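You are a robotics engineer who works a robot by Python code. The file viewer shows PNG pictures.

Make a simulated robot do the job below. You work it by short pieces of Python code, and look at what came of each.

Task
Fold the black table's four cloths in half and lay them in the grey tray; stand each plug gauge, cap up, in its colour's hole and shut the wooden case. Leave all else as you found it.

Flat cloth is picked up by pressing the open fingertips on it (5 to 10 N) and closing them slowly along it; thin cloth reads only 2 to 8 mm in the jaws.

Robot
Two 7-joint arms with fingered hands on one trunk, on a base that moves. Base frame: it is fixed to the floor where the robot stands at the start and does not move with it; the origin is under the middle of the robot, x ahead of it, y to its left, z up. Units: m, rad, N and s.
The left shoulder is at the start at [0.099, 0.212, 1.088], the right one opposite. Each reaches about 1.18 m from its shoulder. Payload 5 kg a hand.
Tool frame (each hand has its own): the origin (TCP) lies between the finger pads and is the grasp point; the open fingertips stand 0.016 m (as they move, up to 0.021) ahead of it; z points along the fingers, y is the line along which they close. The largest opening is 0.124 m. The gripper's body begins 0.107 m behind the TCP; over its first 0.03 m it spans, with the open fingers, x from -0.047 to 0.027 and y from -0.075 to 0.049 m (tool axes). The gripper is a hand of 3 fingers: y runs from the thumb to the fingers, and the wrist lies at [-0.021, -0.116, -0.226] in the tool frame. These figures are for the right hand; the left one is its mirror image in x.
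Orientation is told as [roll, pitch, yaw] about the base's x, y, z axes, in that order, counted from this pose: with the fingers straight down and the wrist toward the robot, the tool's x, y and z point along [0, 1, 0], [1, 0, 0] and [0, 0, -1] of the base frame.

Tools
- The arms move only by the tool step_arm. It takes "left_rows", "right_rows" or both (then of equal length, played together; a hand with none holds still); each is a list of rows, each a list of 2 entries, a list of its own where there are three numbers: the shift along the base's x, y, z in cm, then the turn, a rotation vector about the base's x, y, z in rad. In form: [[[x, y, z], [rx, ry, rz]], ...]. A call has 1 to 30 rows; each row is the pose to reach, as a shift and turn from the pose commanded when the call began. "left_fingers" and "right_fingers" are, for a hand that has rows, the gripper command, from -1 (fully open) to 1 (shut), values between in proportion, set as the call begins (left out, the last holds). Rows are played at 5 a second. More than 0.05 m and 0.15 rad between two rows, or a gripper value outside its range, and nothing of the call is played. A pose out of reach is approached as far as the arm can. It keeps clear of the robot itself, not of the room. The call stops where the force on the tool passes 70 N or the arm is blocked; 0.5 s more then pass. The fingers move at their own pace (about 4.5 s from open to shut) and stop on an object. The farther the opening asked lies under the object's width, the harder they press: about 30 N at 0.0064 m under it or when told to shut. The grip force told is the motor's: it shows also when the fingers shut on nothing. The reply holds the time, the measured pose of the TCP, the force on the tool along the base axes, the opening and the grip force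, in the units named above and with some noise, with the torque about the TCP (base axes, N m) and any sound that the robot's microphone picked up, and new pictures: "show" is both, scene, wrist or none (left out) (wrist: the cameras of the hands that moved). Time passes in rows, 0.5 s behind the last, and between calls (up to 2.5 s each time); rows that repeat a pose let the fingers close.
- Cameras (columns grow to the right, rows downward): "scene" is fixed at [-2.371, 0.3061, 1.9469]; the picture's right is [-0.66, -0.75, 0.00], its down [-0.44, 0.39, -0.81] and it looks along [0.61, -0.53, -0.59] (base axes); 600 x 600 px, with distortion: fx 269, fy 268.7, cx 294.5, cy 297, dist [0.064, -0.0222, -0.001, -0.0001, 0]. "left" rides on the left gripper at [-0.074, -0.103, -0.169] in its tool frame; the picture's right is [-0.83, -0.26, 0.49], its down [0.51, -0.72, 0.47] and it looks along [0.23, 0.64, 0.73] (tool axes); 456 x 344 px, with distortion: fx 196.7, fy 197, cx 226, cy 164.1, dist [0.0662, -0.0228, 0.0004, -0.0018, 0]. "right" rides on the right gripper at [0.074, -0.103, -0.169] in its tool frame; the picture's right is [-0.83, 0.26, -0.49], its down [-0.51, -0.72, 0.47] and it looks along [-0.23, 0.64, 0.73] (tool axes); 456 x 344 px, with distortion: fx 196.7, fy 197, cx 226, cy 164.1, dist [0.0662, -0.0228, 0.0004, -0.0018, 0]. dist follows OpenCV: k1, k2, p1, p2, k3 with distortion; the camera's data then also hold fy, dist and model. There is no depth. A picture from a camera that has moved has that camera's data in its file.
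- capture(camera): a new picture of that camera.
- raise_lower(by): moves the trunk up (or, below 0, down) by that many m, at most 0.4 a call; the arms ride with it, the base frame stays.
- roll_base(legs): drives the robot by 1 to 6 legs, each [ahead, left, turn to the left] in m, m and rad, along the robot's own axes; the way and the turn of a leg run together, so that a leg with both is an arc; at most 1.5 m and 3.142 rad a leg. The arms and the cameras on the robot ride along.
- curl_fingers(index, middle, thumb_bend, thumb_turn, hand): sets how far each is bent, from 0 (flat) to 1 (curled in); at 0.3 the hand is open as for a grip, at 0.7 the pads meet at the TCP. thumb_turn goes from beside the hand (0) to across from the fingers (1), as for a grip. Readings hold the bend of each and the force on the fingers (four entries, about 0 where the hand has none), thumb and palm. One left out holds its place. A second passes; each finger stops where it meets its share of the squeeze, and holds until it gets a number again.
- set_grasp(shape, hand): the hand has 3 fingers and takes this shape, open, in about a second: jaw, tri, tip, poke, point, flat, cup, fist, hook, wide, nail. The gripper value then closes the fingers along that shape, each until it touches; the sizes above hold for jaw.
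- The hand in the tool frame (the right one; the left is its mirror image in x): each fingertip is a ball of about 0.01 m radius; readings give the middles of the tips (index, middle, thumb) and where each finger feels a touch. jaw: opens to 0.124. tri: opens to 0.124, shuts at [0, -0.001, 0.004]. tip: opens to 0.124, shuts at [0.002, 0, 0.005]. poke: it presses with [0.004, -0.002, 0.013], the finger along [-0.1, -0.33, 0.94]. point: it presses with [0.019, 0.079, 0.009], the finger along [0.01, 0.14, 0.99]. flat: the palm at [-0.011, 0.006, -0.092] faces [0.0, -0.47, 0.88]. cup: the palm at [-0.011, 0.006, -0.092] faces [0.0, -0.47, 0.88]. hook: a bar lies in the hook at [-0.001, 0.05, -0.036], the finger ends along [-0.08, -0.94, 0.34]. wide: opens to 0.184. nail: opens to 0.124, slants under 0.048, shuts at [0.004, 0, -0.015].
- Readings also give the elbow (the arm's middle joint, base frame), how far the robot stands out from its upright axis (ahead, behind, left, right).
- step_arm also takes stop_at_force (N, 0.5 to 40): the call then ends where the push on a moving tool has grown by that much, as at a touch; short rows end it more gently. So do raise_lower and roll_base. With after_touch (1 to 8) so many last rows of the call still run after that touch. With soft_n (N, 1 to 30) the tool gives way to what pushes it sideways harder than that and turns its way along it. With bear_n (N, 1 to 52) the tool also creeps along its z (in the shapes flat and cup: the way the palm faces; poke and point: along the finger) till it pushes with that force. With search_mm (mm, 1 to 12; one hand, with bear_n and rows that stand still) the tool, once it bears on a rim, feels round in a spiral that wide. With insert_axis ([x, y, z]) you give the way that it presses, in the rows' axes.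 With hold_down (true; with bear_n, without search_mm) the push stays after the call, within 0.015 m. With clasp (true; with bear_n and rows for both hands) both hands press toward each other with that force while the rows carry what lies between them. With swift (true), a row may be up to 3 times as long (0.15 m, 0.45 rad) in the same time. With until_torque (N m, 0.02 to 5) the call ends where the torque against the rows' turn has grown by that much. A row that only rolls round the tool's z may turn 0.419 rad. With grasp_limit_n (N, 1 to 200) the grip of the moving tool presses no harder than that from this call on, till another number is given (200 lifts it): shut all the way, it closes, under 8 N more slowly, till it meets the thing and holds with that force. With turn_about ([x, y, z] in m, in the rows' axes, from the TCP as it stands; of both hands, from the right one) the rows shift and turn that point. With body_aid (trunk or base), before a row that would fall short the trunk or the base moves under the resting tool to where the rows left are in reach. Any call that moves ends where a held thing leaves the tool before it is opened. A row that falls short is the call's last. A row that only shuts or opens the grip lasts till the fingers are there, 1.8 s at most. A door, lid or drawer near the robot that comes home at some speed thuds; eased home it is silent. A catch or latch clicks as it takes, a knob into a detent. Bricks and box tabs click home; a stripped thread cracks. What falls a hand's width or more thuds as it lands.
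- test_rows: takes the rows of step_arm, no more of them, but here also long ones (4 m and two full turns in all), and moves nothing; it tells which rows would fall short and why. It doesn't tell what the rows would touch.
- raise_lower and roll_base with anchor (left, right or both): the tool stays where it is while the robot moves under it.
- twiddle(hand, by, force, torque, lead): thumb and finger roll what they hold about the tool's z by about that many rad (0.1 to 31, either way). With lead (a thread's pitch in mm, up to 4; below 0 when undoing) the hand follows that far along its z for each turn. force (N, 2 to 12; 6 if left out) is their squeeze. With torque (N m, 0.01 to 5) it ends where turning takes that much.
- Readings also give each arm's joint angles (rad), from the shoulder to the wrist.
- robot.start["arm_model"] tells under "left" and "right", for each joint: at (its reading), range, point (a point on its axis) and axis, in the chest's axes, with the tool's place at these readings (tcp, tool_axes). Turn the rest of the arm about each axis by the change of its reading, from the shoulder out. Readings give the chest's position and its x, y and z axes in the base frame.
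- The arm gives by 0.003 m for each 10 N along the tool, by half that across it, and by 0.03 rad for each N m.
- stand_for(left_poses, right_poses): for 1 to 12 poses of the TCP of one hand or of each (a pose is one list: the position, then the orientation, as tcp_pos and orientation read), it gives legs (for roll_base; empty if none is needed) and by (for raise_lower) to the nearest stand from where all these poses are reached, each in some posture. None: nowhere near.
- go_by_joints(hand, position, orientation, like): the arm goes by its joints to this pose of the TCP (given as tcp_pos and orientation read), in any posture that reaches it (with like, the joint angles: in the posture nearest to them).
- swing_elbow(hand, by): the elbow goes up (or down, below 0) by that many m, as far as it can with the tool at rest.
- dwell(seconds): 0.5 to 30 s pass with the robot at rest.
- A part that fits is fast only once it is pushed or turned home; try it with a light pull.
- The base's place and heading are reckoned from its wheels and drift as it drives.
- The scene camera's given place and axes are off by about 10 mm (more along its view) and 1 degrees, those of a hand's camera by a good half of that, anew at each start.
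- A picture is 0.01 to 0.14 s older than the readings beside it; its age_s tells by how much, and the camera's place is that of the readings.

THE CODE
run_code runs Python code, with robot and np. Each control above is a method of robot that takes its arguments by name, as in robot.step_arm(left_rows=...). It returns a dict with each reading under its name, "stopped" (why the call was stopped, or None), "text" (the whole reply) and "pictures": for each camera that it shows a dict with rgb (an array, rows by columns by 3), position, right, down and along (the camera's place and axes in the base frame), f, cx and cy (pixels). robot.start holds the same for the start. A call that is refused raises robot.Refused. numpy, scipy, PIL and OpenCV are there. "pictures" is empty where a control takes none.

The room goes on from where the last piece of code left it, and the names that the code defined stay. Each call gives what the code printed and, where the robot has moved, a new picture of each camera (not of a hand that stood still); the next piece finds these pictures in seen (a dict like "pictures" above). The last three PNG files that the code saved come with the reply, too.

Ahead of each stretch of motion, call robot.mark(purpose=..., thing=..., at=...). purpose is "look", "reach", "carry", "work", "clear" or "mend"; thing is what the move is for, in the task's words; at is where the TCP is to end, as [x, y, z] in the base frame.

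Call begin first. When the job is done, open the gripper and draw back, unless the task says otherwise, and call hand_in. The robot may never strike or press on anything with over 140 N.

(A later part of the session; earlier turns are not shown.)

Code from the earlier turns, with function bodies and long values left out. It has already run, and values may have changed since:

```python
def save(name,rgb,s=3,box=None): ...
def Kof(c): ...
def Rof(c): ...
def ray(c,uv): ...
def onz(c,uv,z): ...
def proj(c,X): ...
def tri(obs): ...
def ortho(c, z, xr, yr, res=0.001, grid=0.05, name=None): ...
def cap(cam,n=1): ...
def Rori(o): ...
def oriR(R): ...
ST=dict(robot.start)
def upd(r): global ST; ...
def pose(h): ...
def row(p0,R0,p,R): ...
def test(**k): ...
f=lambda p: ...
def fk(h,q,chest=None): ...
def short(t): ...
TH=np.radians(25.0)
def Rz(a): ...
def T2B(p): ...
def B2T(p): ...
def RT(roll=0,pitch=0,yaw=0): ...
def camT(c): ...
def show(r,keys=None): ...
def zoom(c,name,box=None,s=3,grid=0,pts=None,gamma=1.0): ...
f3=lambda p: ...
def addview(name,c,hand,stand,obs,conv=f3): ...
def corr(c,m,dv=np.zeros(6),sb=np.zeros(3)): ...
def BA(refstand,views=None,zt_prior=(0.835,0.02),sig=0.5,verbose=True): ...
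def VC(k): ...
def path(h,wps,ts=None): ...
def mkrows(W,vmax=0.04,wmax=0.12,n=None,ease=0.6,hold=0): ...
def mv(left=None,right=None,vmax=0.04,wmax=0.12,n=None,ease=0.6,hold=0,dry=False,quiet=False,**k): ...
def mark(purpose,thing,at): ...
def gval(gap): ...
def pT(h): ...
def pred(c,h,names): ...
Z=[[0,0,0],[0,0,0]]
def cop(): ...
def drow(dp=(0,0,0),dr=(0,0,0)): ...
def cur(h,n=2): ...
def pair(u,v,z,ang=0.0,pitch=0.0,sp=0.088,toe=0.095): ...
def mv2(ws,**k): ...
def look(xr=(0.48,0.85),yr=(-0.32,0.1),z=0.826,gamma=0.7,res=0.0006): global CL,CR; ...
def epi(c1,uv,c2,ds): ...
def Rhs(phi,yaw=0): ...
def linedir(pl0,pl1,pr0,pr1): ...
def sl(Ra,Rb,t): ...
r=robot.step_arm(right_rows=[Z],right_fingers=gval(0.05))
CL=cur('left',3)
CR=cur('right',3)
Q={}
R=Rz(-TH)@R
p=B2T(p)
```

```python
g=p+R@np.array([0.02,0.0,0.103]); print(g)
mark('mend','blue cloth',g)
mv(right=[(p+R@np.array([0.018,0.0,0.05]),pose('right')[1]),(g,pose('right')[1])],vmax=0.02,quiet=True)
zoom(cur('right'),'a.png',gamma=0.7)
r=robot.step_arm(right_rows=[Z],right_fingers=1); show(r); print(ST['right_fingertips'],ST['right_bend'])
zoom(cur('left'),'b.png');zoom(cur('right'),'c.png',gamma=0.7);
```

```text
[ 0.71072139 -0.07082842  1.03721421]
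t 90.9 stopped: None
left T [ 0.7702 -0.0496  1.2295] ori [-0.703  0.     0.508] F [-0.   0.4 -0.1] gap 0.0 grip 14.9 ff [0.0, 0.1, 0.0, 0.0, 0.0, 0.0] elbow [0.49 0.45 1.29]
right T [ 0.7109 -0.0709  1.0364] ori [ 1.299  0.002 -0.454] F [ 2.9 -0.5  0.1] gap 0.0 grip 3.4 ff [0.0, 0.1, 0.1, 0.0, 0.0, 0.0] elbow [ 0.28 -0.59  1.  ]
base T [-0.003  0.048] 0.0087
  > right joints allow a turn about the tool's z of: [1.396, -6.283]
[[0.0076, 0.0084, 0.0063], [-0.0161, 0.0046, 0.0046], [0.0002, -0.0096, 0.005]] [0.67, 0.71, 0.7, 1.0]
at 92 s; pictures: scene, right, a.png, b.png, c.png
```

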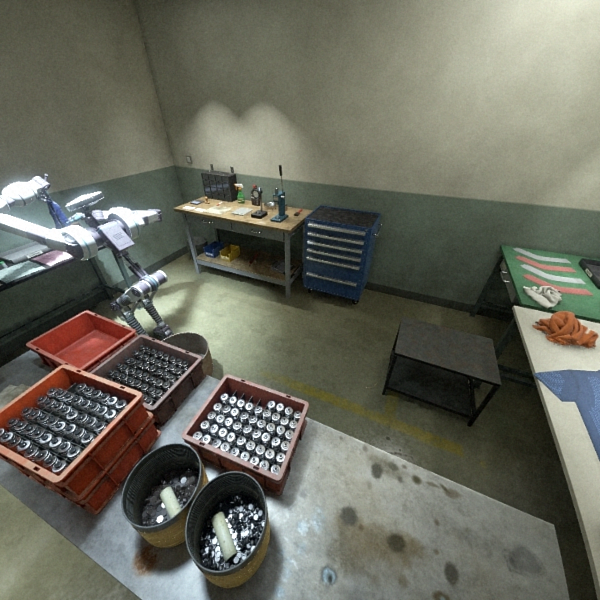

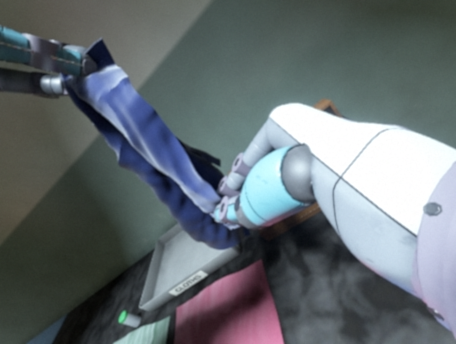

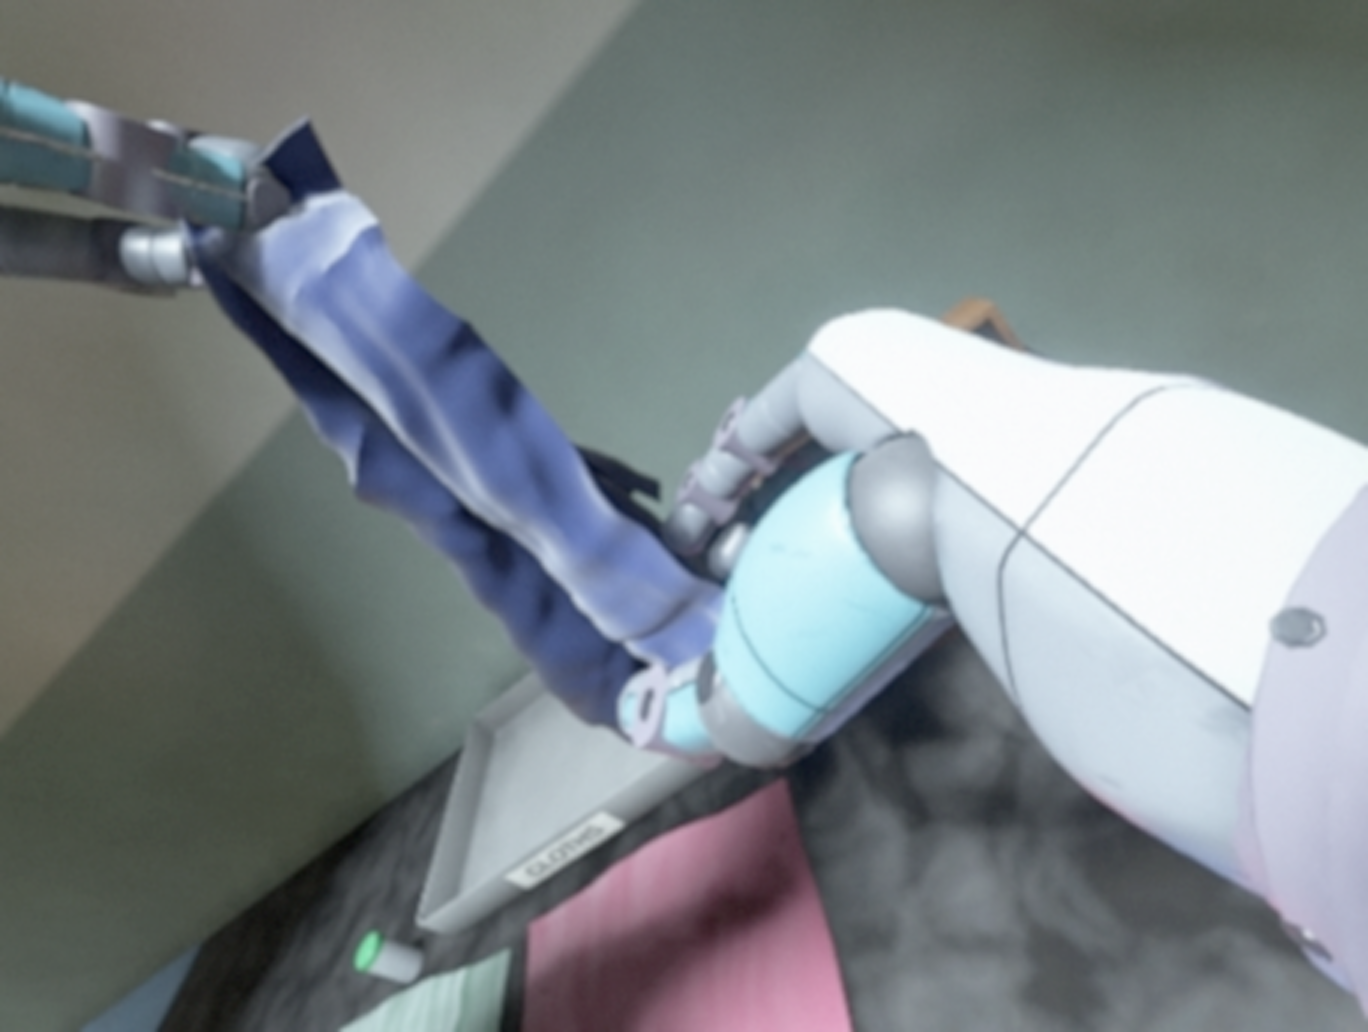

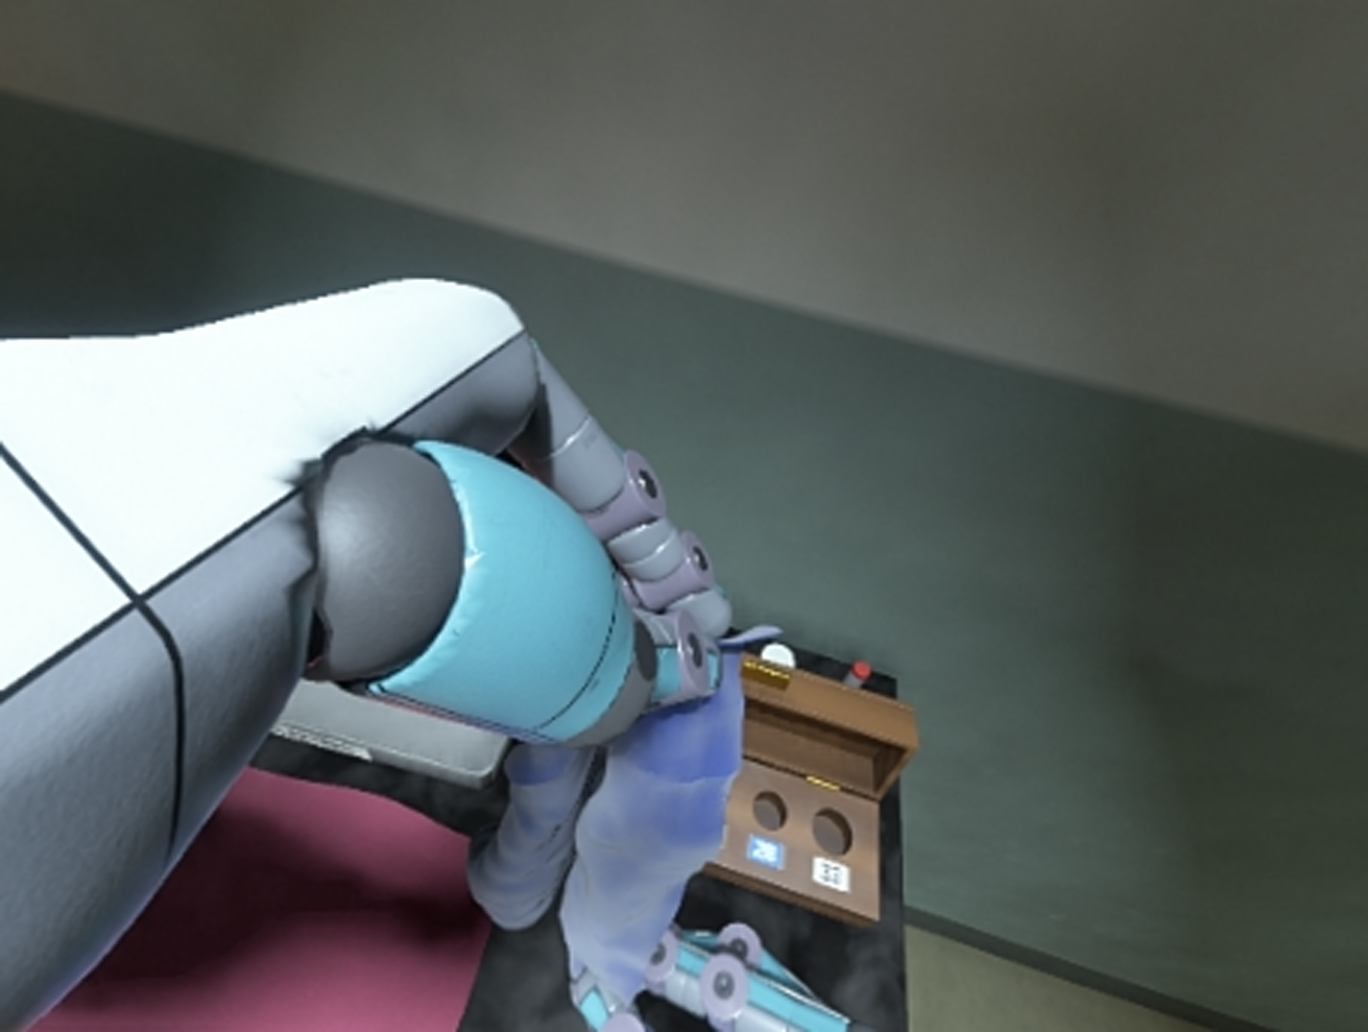

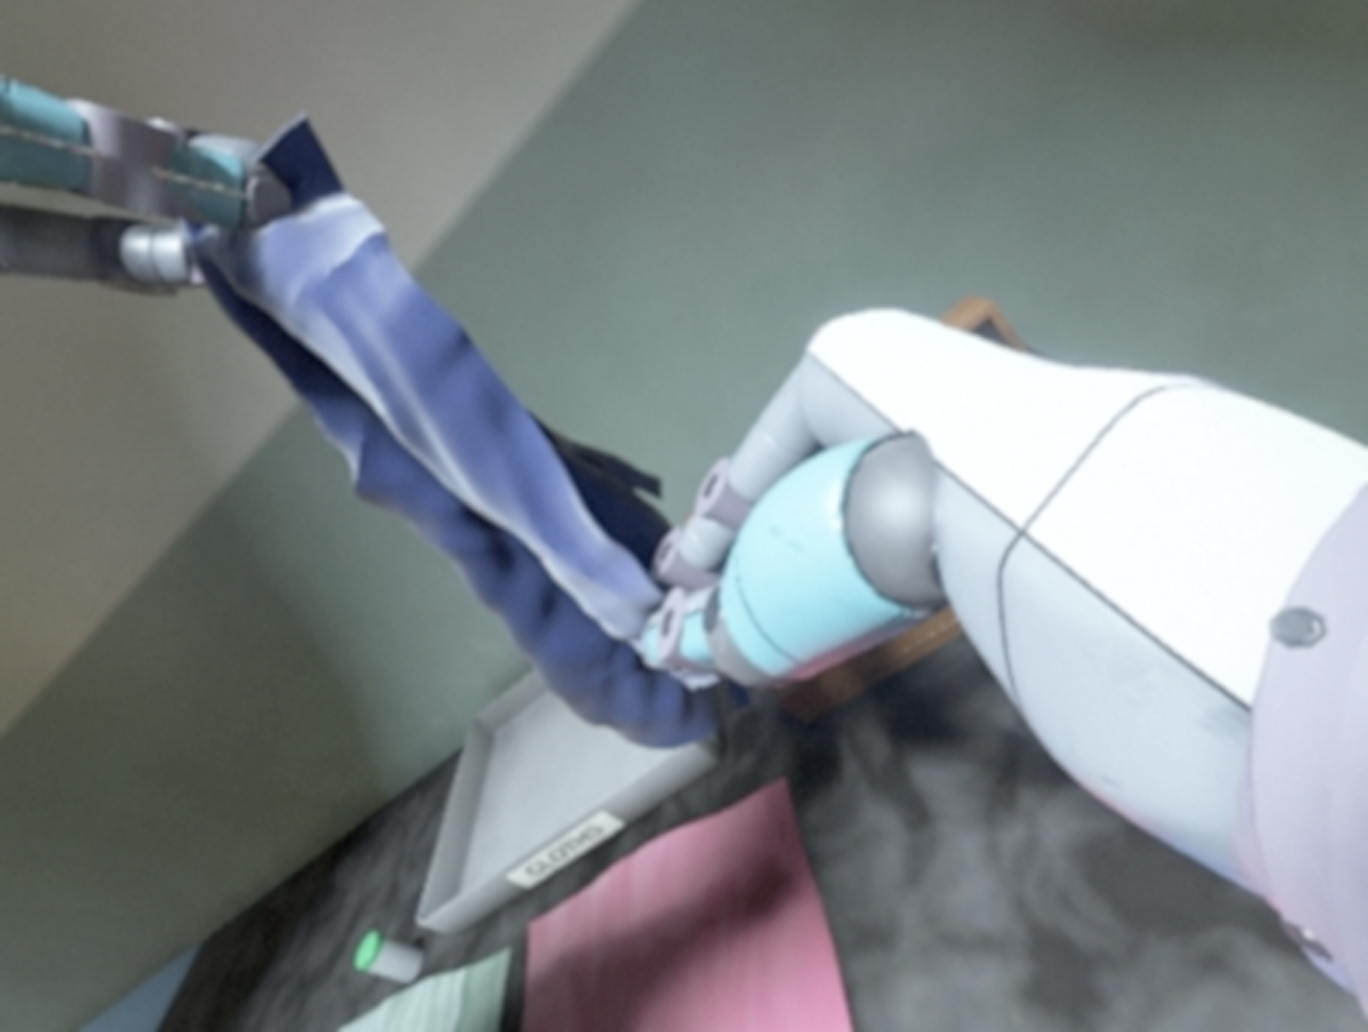

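```python
pl,pr=pT('left'),pT('right'); m0=(pl+pr)/2; m1=np.array([0.75,0.15,1.14]); d0=(pl-pr)/np.linalg.norm(pl-pr); d1=np.array([0,1.,0])
Ra,Rb=pose('left')[1],pose('right')[1]; WL=[];WR=[]
for s in(0.25,0.5,0.75,1.0):
    d=(1-s)*d0+s*d1; d/=np.linalg.norm(d); L_=0.2-0.01*min(1,2*s); m=m0+(m1-m0)*s
    WL.append((m+L_/2*d,sl(Ra,RT(-0.75,0,0),s))); WR.append((m-L_/2*d,sl(Rb,RT(0.35,0,0.0),s)))
mark('mend','blue cloth',WL[-1][0])
mv(left=WL,right=WR,vmax=0.025,wmax=0.1)
look(xr=(0.55,1.08),yr=(-0.05,0.45),res=0.0007)
```

```text
t 95.5 stopped: None
left T [0.7499 0.2445 1.1404] ori [-0.752 -0.004  0.002] F [ 0.4 -3.8  0.3] gap 0.0 grip 15.0 ff [0.0, 0.1, 0.1, 0.1, 0.0, 0.0] elbow [0.32 0.68 1.14]
right T [0.7495 0.0563 1.1395] ori [0.346 0.002 0.007] F [ 0.6  3.8 -1.4] gap 0.0 grip 15.4 ff [0.0, 0.0, 0.0, 0.1, 0.0, 0.0] elbow [ 0.49 -0.42  1.17]
base T [-0.003  0.048] 0.0087
  > left joints allow a turn about the tool's z of: [3.491, -2.618]
  > right joints allow a turn about the tool's z of: [2.269, -3.665]
at 96 s; pictures: scene, right, left, a.png, b.png, c.png
```

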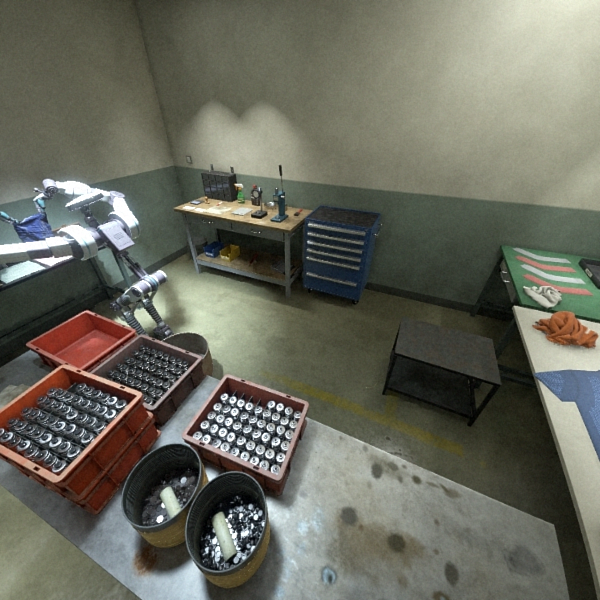

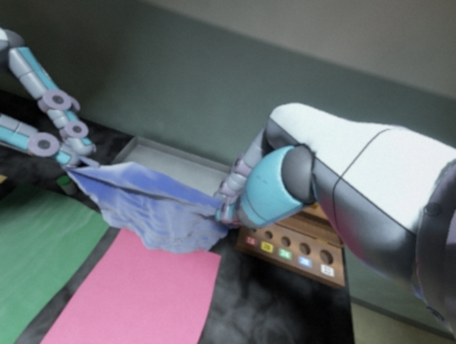

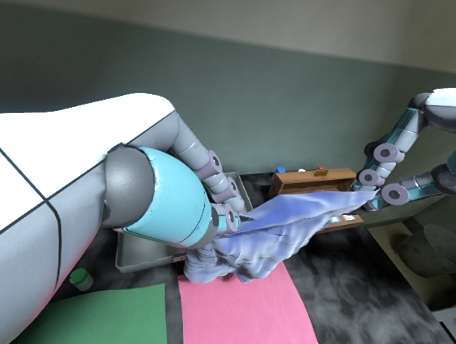

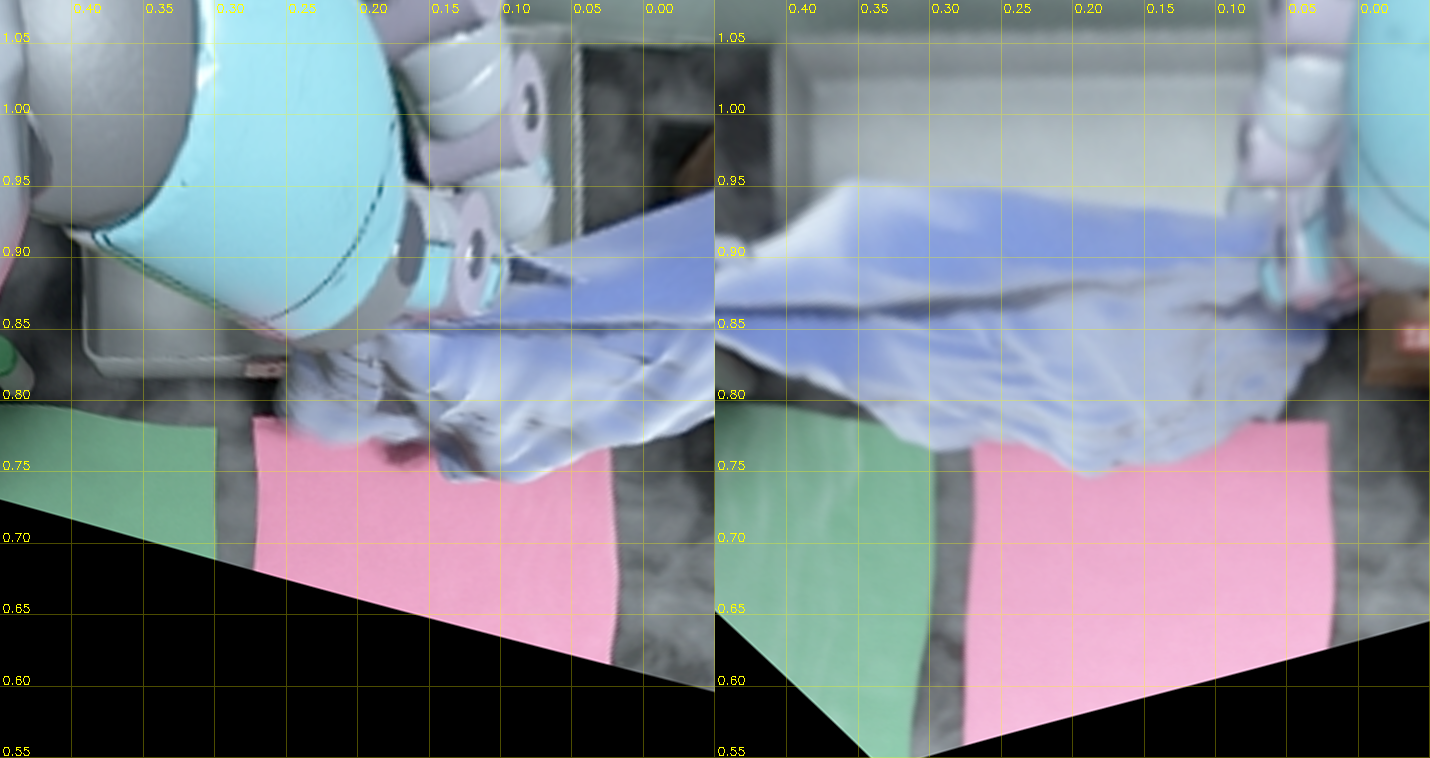

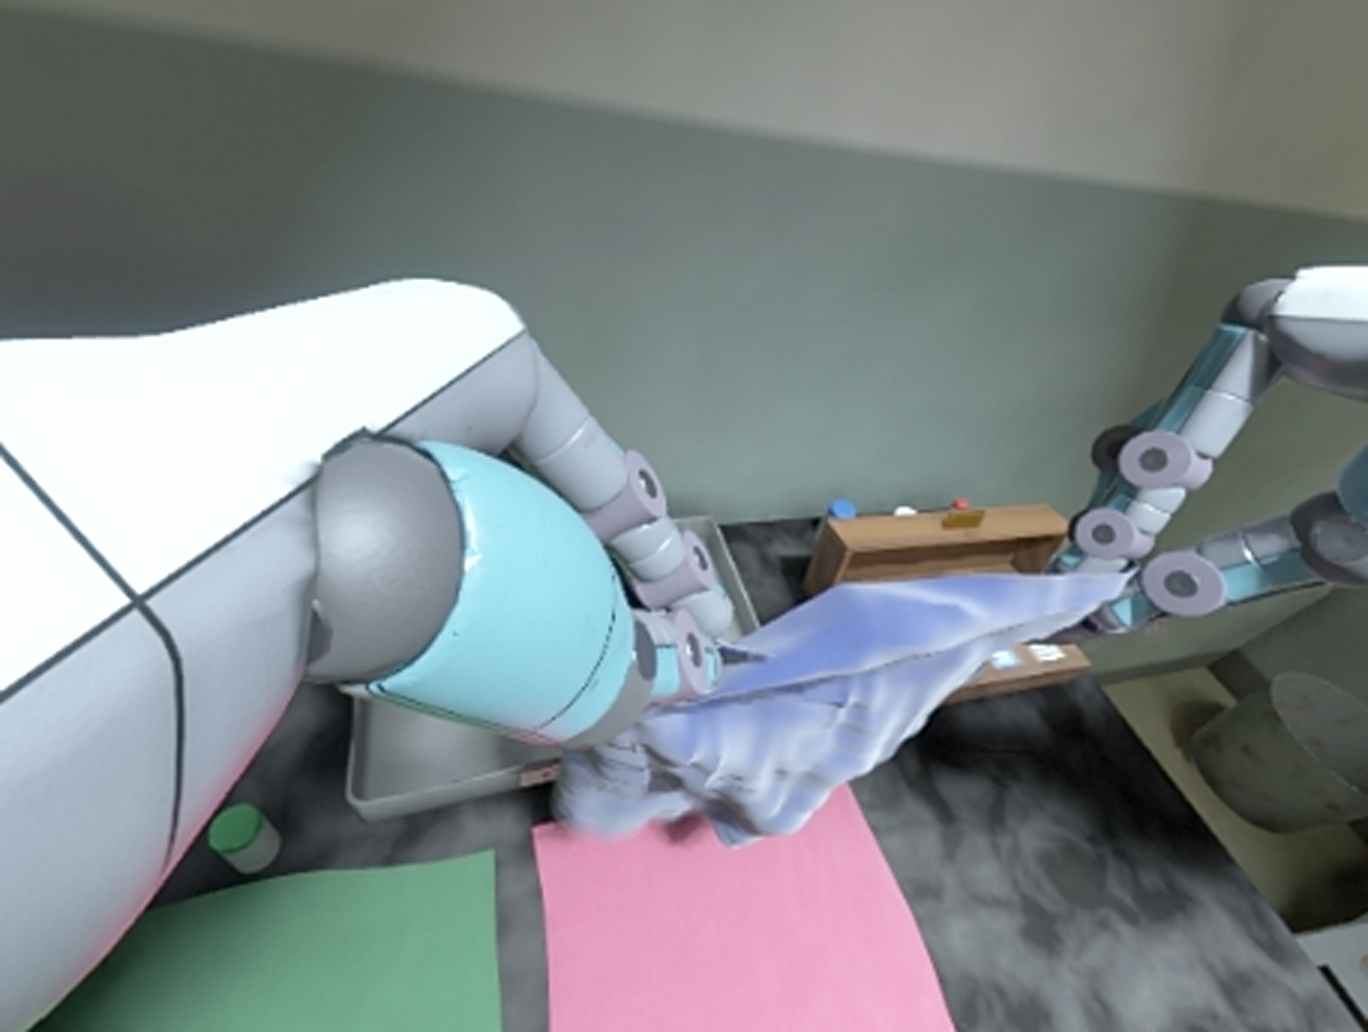

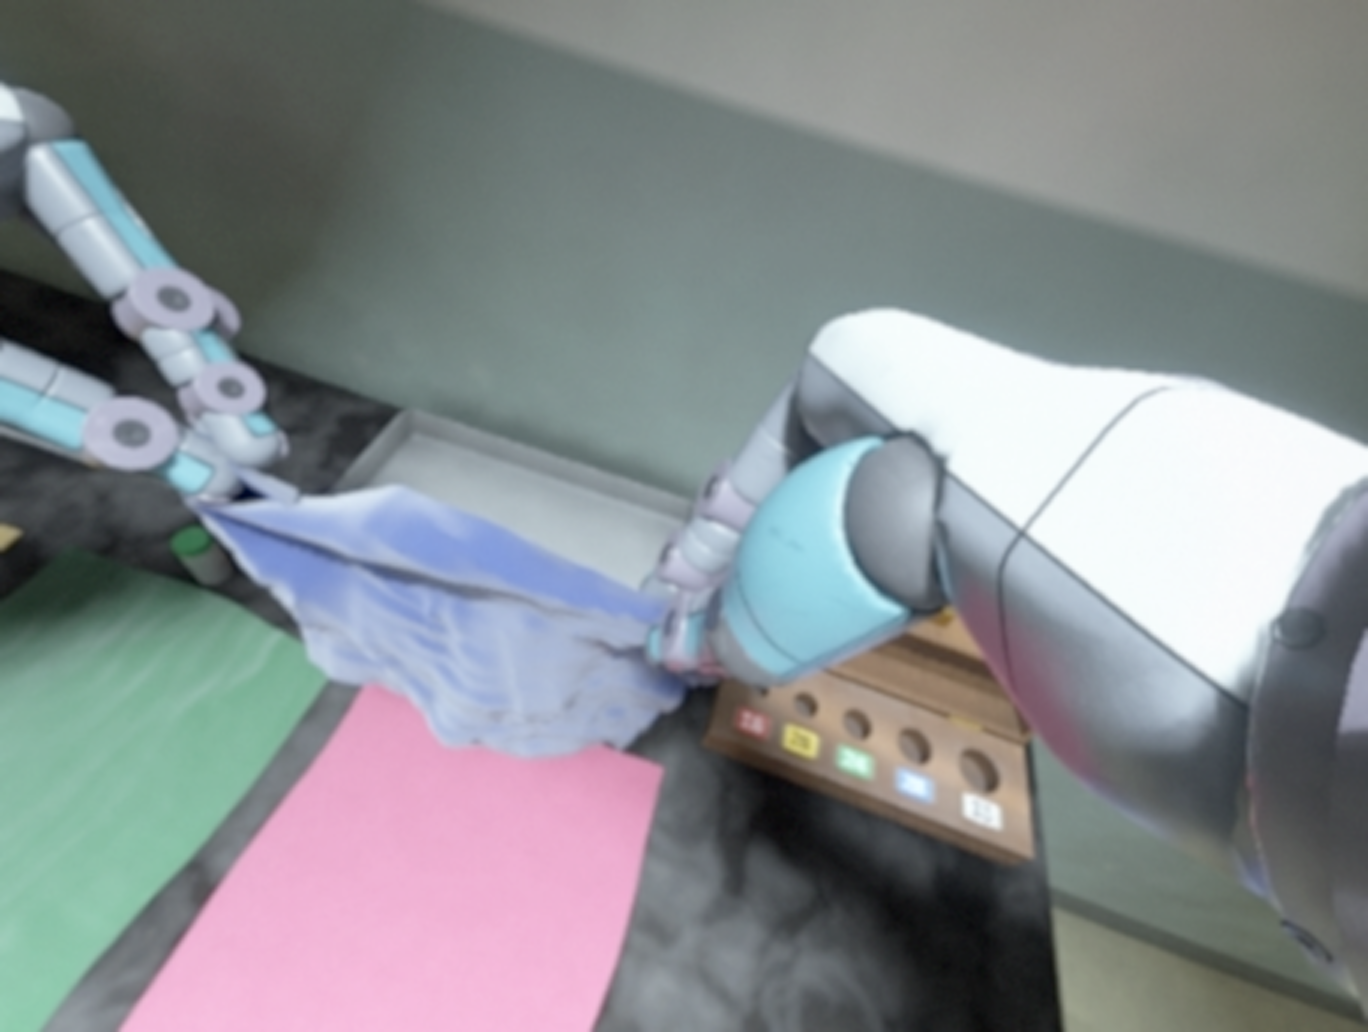

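```python
S=cap('scene',4); zoom(S,'a.png',(0,170,120,290),9,grid=10)
CL=cur('left',3); CR=cur('right',3)
zoom(CL,'b.png',(165,160,400,300),5,grid=10); zoom(CR,'c.png',(40,130,250,270),6,grid=10);
```

```text
at 97 s; pictures: a.png, b.png, c.png
```

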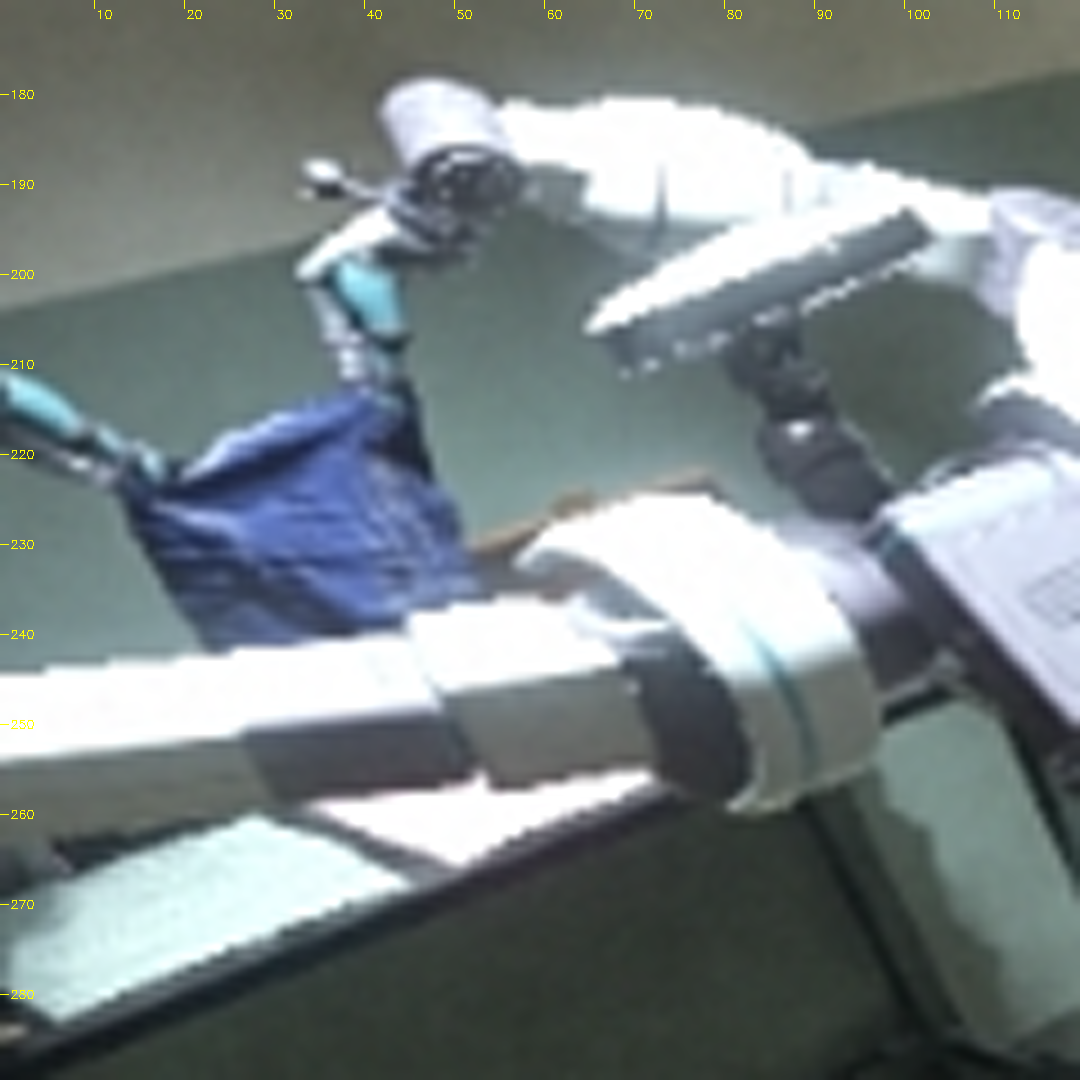

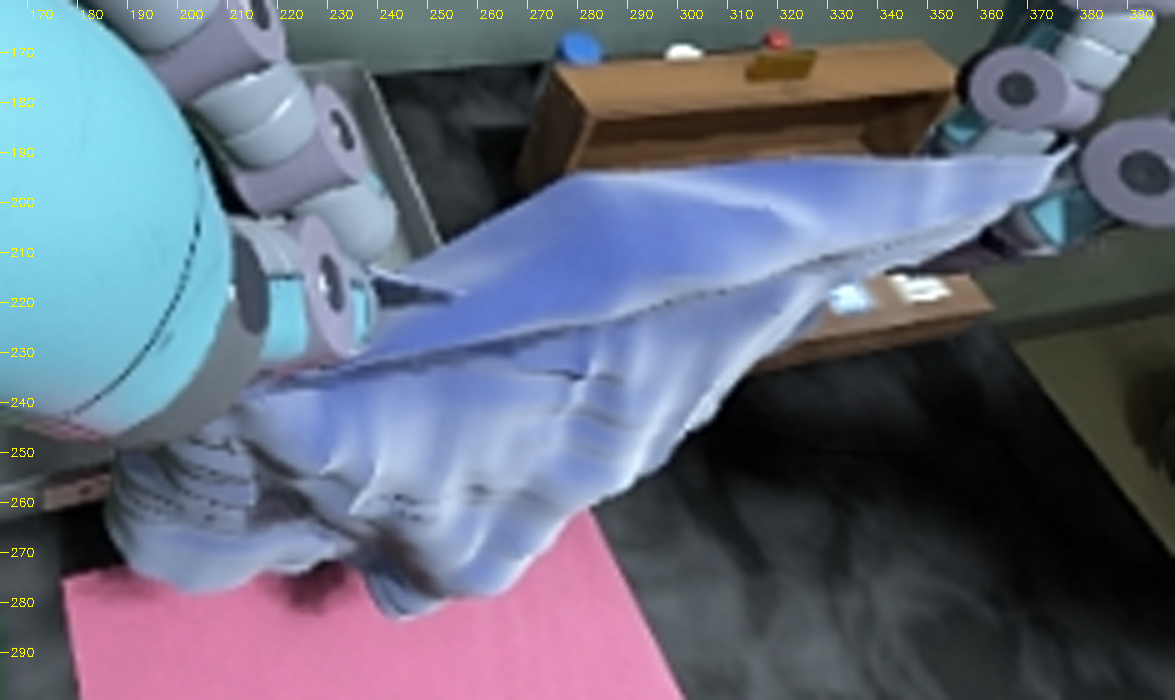

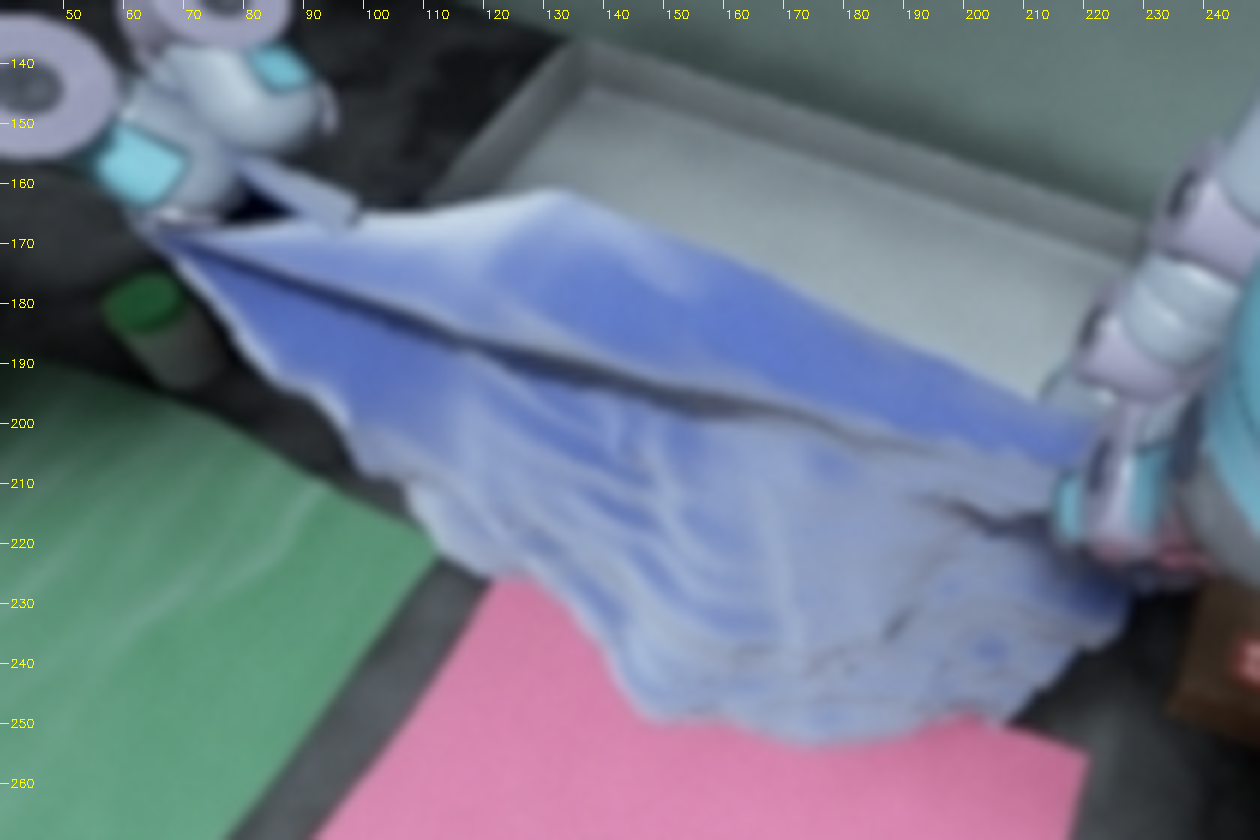

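```python
def two(u,v,z,sp,rl,rr,pit=0.0): return (np.array([u,v+sp,z]),RT(rl,pit,0)),(np.array([u,v-sp,z]),RT(rr,pit,0))
def mvp(ws,**k):
    P_=[two(*w) for w in ws]; return mv(left=[p[0] for p in P_],right=[p[1] for p in P_],**k)
w1=[(0.68,0.03,1.14,0.090,-0.8,0.35),(0.59,-0.11,1.11,0.090,-0.9,0.3),(0.56,-0.135,1.085,0.090,-0.95,0.3)]
w2=[(0.60,-0.135,1.04,0.090,-0.97,0.3),(0.69,-0.135,0.96,0.090,-1.0,0.3),(0.752,-0.135,0.868,0.090,-1.0,0.3)]
mvp(w1+w2,dry=True,vmax=0.04)
mark('mend','blue cloth',(0.752,-0.045,0.868))
mvp(w1,vmax=0.03)
look()
```

```text
22 rows every row is in reach
t 100.6 stopped: None
left T [ 0.5601 -0.045   1.0846] ori [-0.947  0.    -0.005] F [ 0.2 -0.1  0. ] gap 0.0 grip 15.0 ff [0.1, 0.0, 0.1, 0.0, 0.0, 0.0] elbow [0.44 0.59 1.14]
right T [ 0.56   -0.227   1.0854] ori [ 0.302  0.    -0.002] F [ 0.5 -0.  -1.1] gap 0.0 grip 15.0 ff [0.0, 0.0, 0.0, 0.1, 0.0, 0.1] elbow [ 0.19 -0.63  1.11]
base T [-0.003  0.048] 0.0087
  > left joints allow a turn about the tool's z of: [6.283, -2.094]
  > right joints allow a turn about the tool's z of: [1.745, -3.665]
at 101 s; pictures: scene, right, left, a.png, b.png, c.png
```

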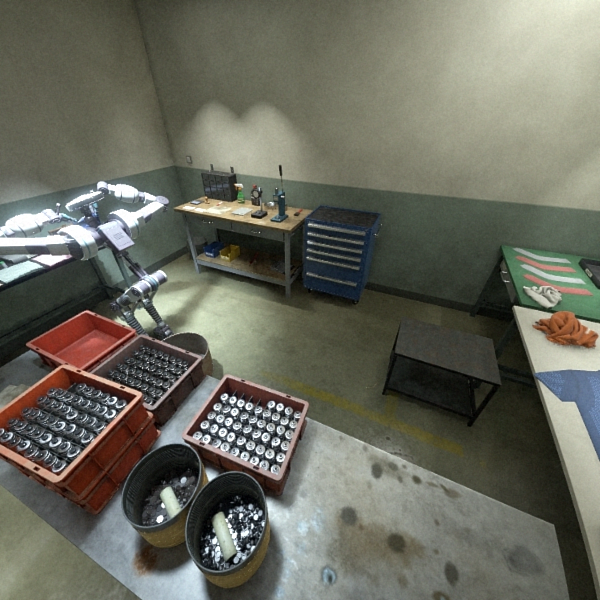

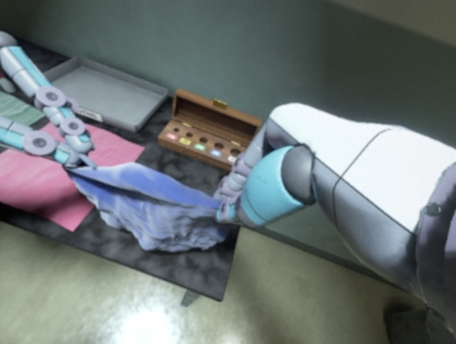

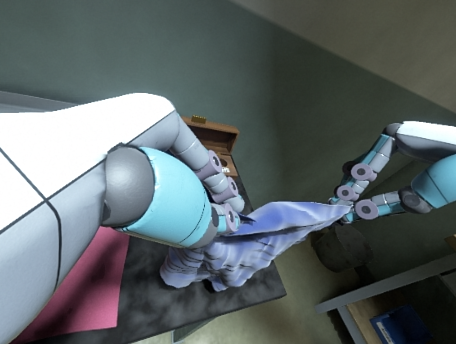

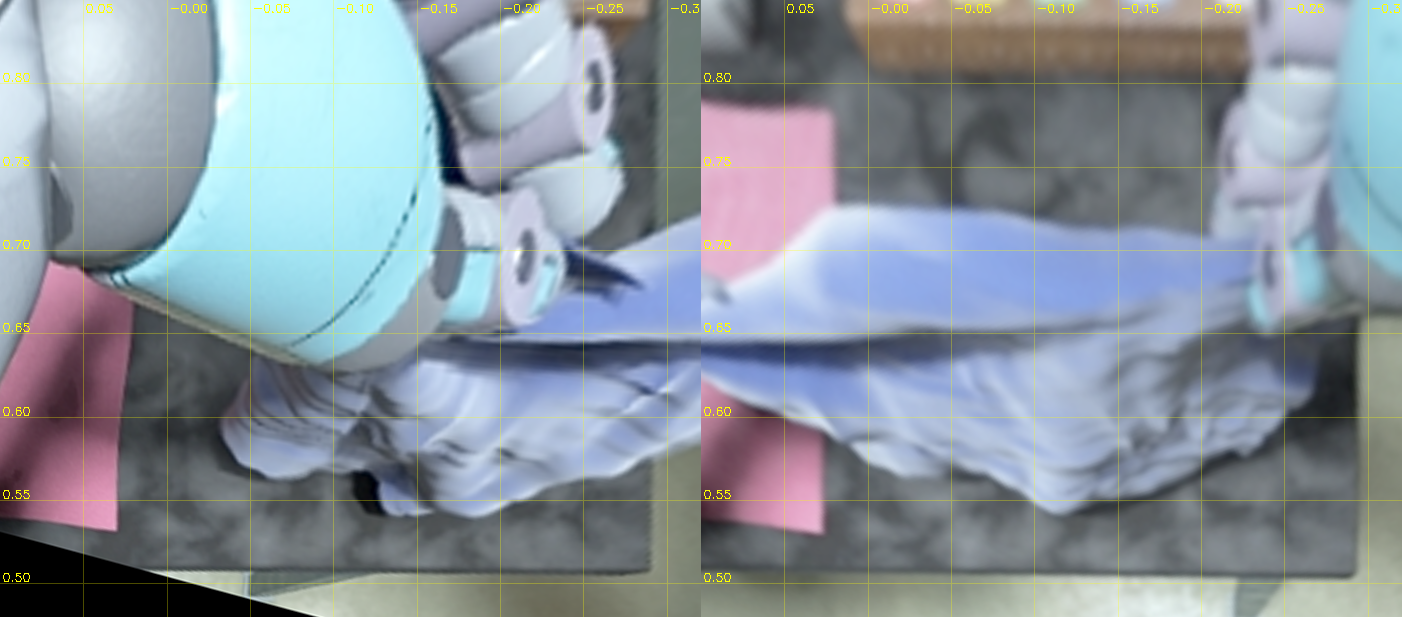

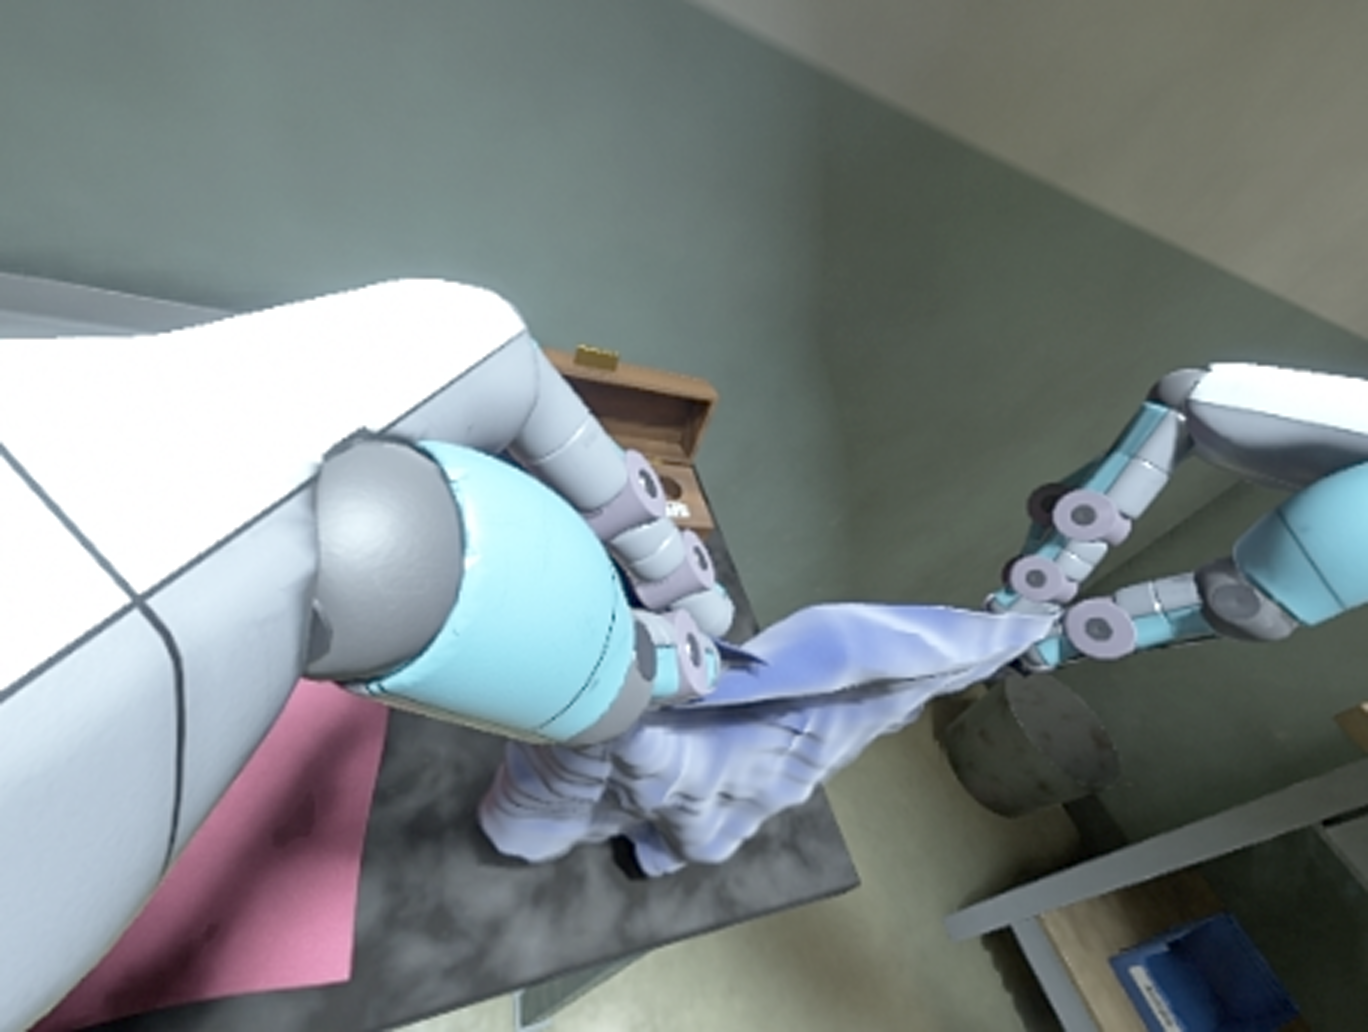

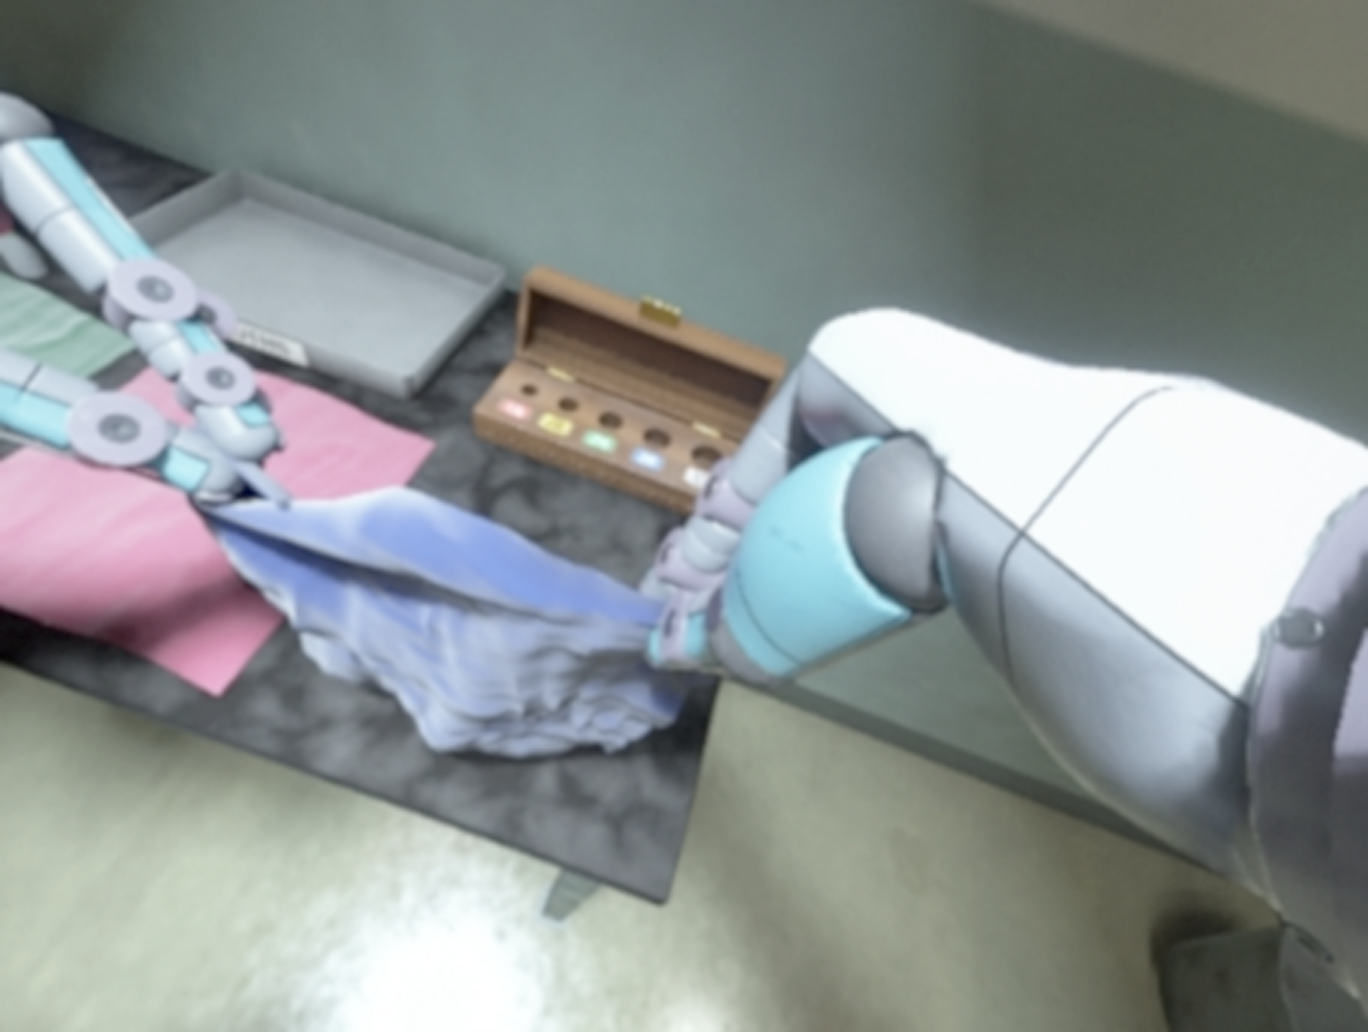

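```python
w2=[(0.585,-0.135,1.045,0.091,-0.97,0.3),(0.68,-0.135,0.965,0.091,-1.0,0.3),(0.752,-0.135,0.868,0.091,-1.0,0.3)]
mvp(w2,vmax=0.028)
look()
```

```text
t 106.1 stopped: None
left T [ 0.7519 -0.0437  0.8677] ori [-1.002e+00 -2.000e-03 -1.000e-03] F [-0.2  0.3 -0.5] gap 0.0 grip 14.8 ff [0.0, 0.0, 0.0, 0.1, 0.0, 0.1] elbow [0.46 0.56 1.  ]
right T [ 0.753  -0.2247  0.8681] ori [0.3   0.002 0.001] F [ 0.3  0.2 -0.9] gap 0.0 grip 14.9 ff [0.1, 0.0, 0.0, 0.0, 0.0, 0.1] elbow [ 0.3  -0.6   1.05]
base T [-0.003  0.048] 0.0087
  > left joints allow a turn about the tool's z of: [6.283, -2.793]
  > right joints allow a turn about the tool's z of: [2.269, -3.665]
at 106 s; pictures: scene, right, left, a.png, b.png, c.png
```

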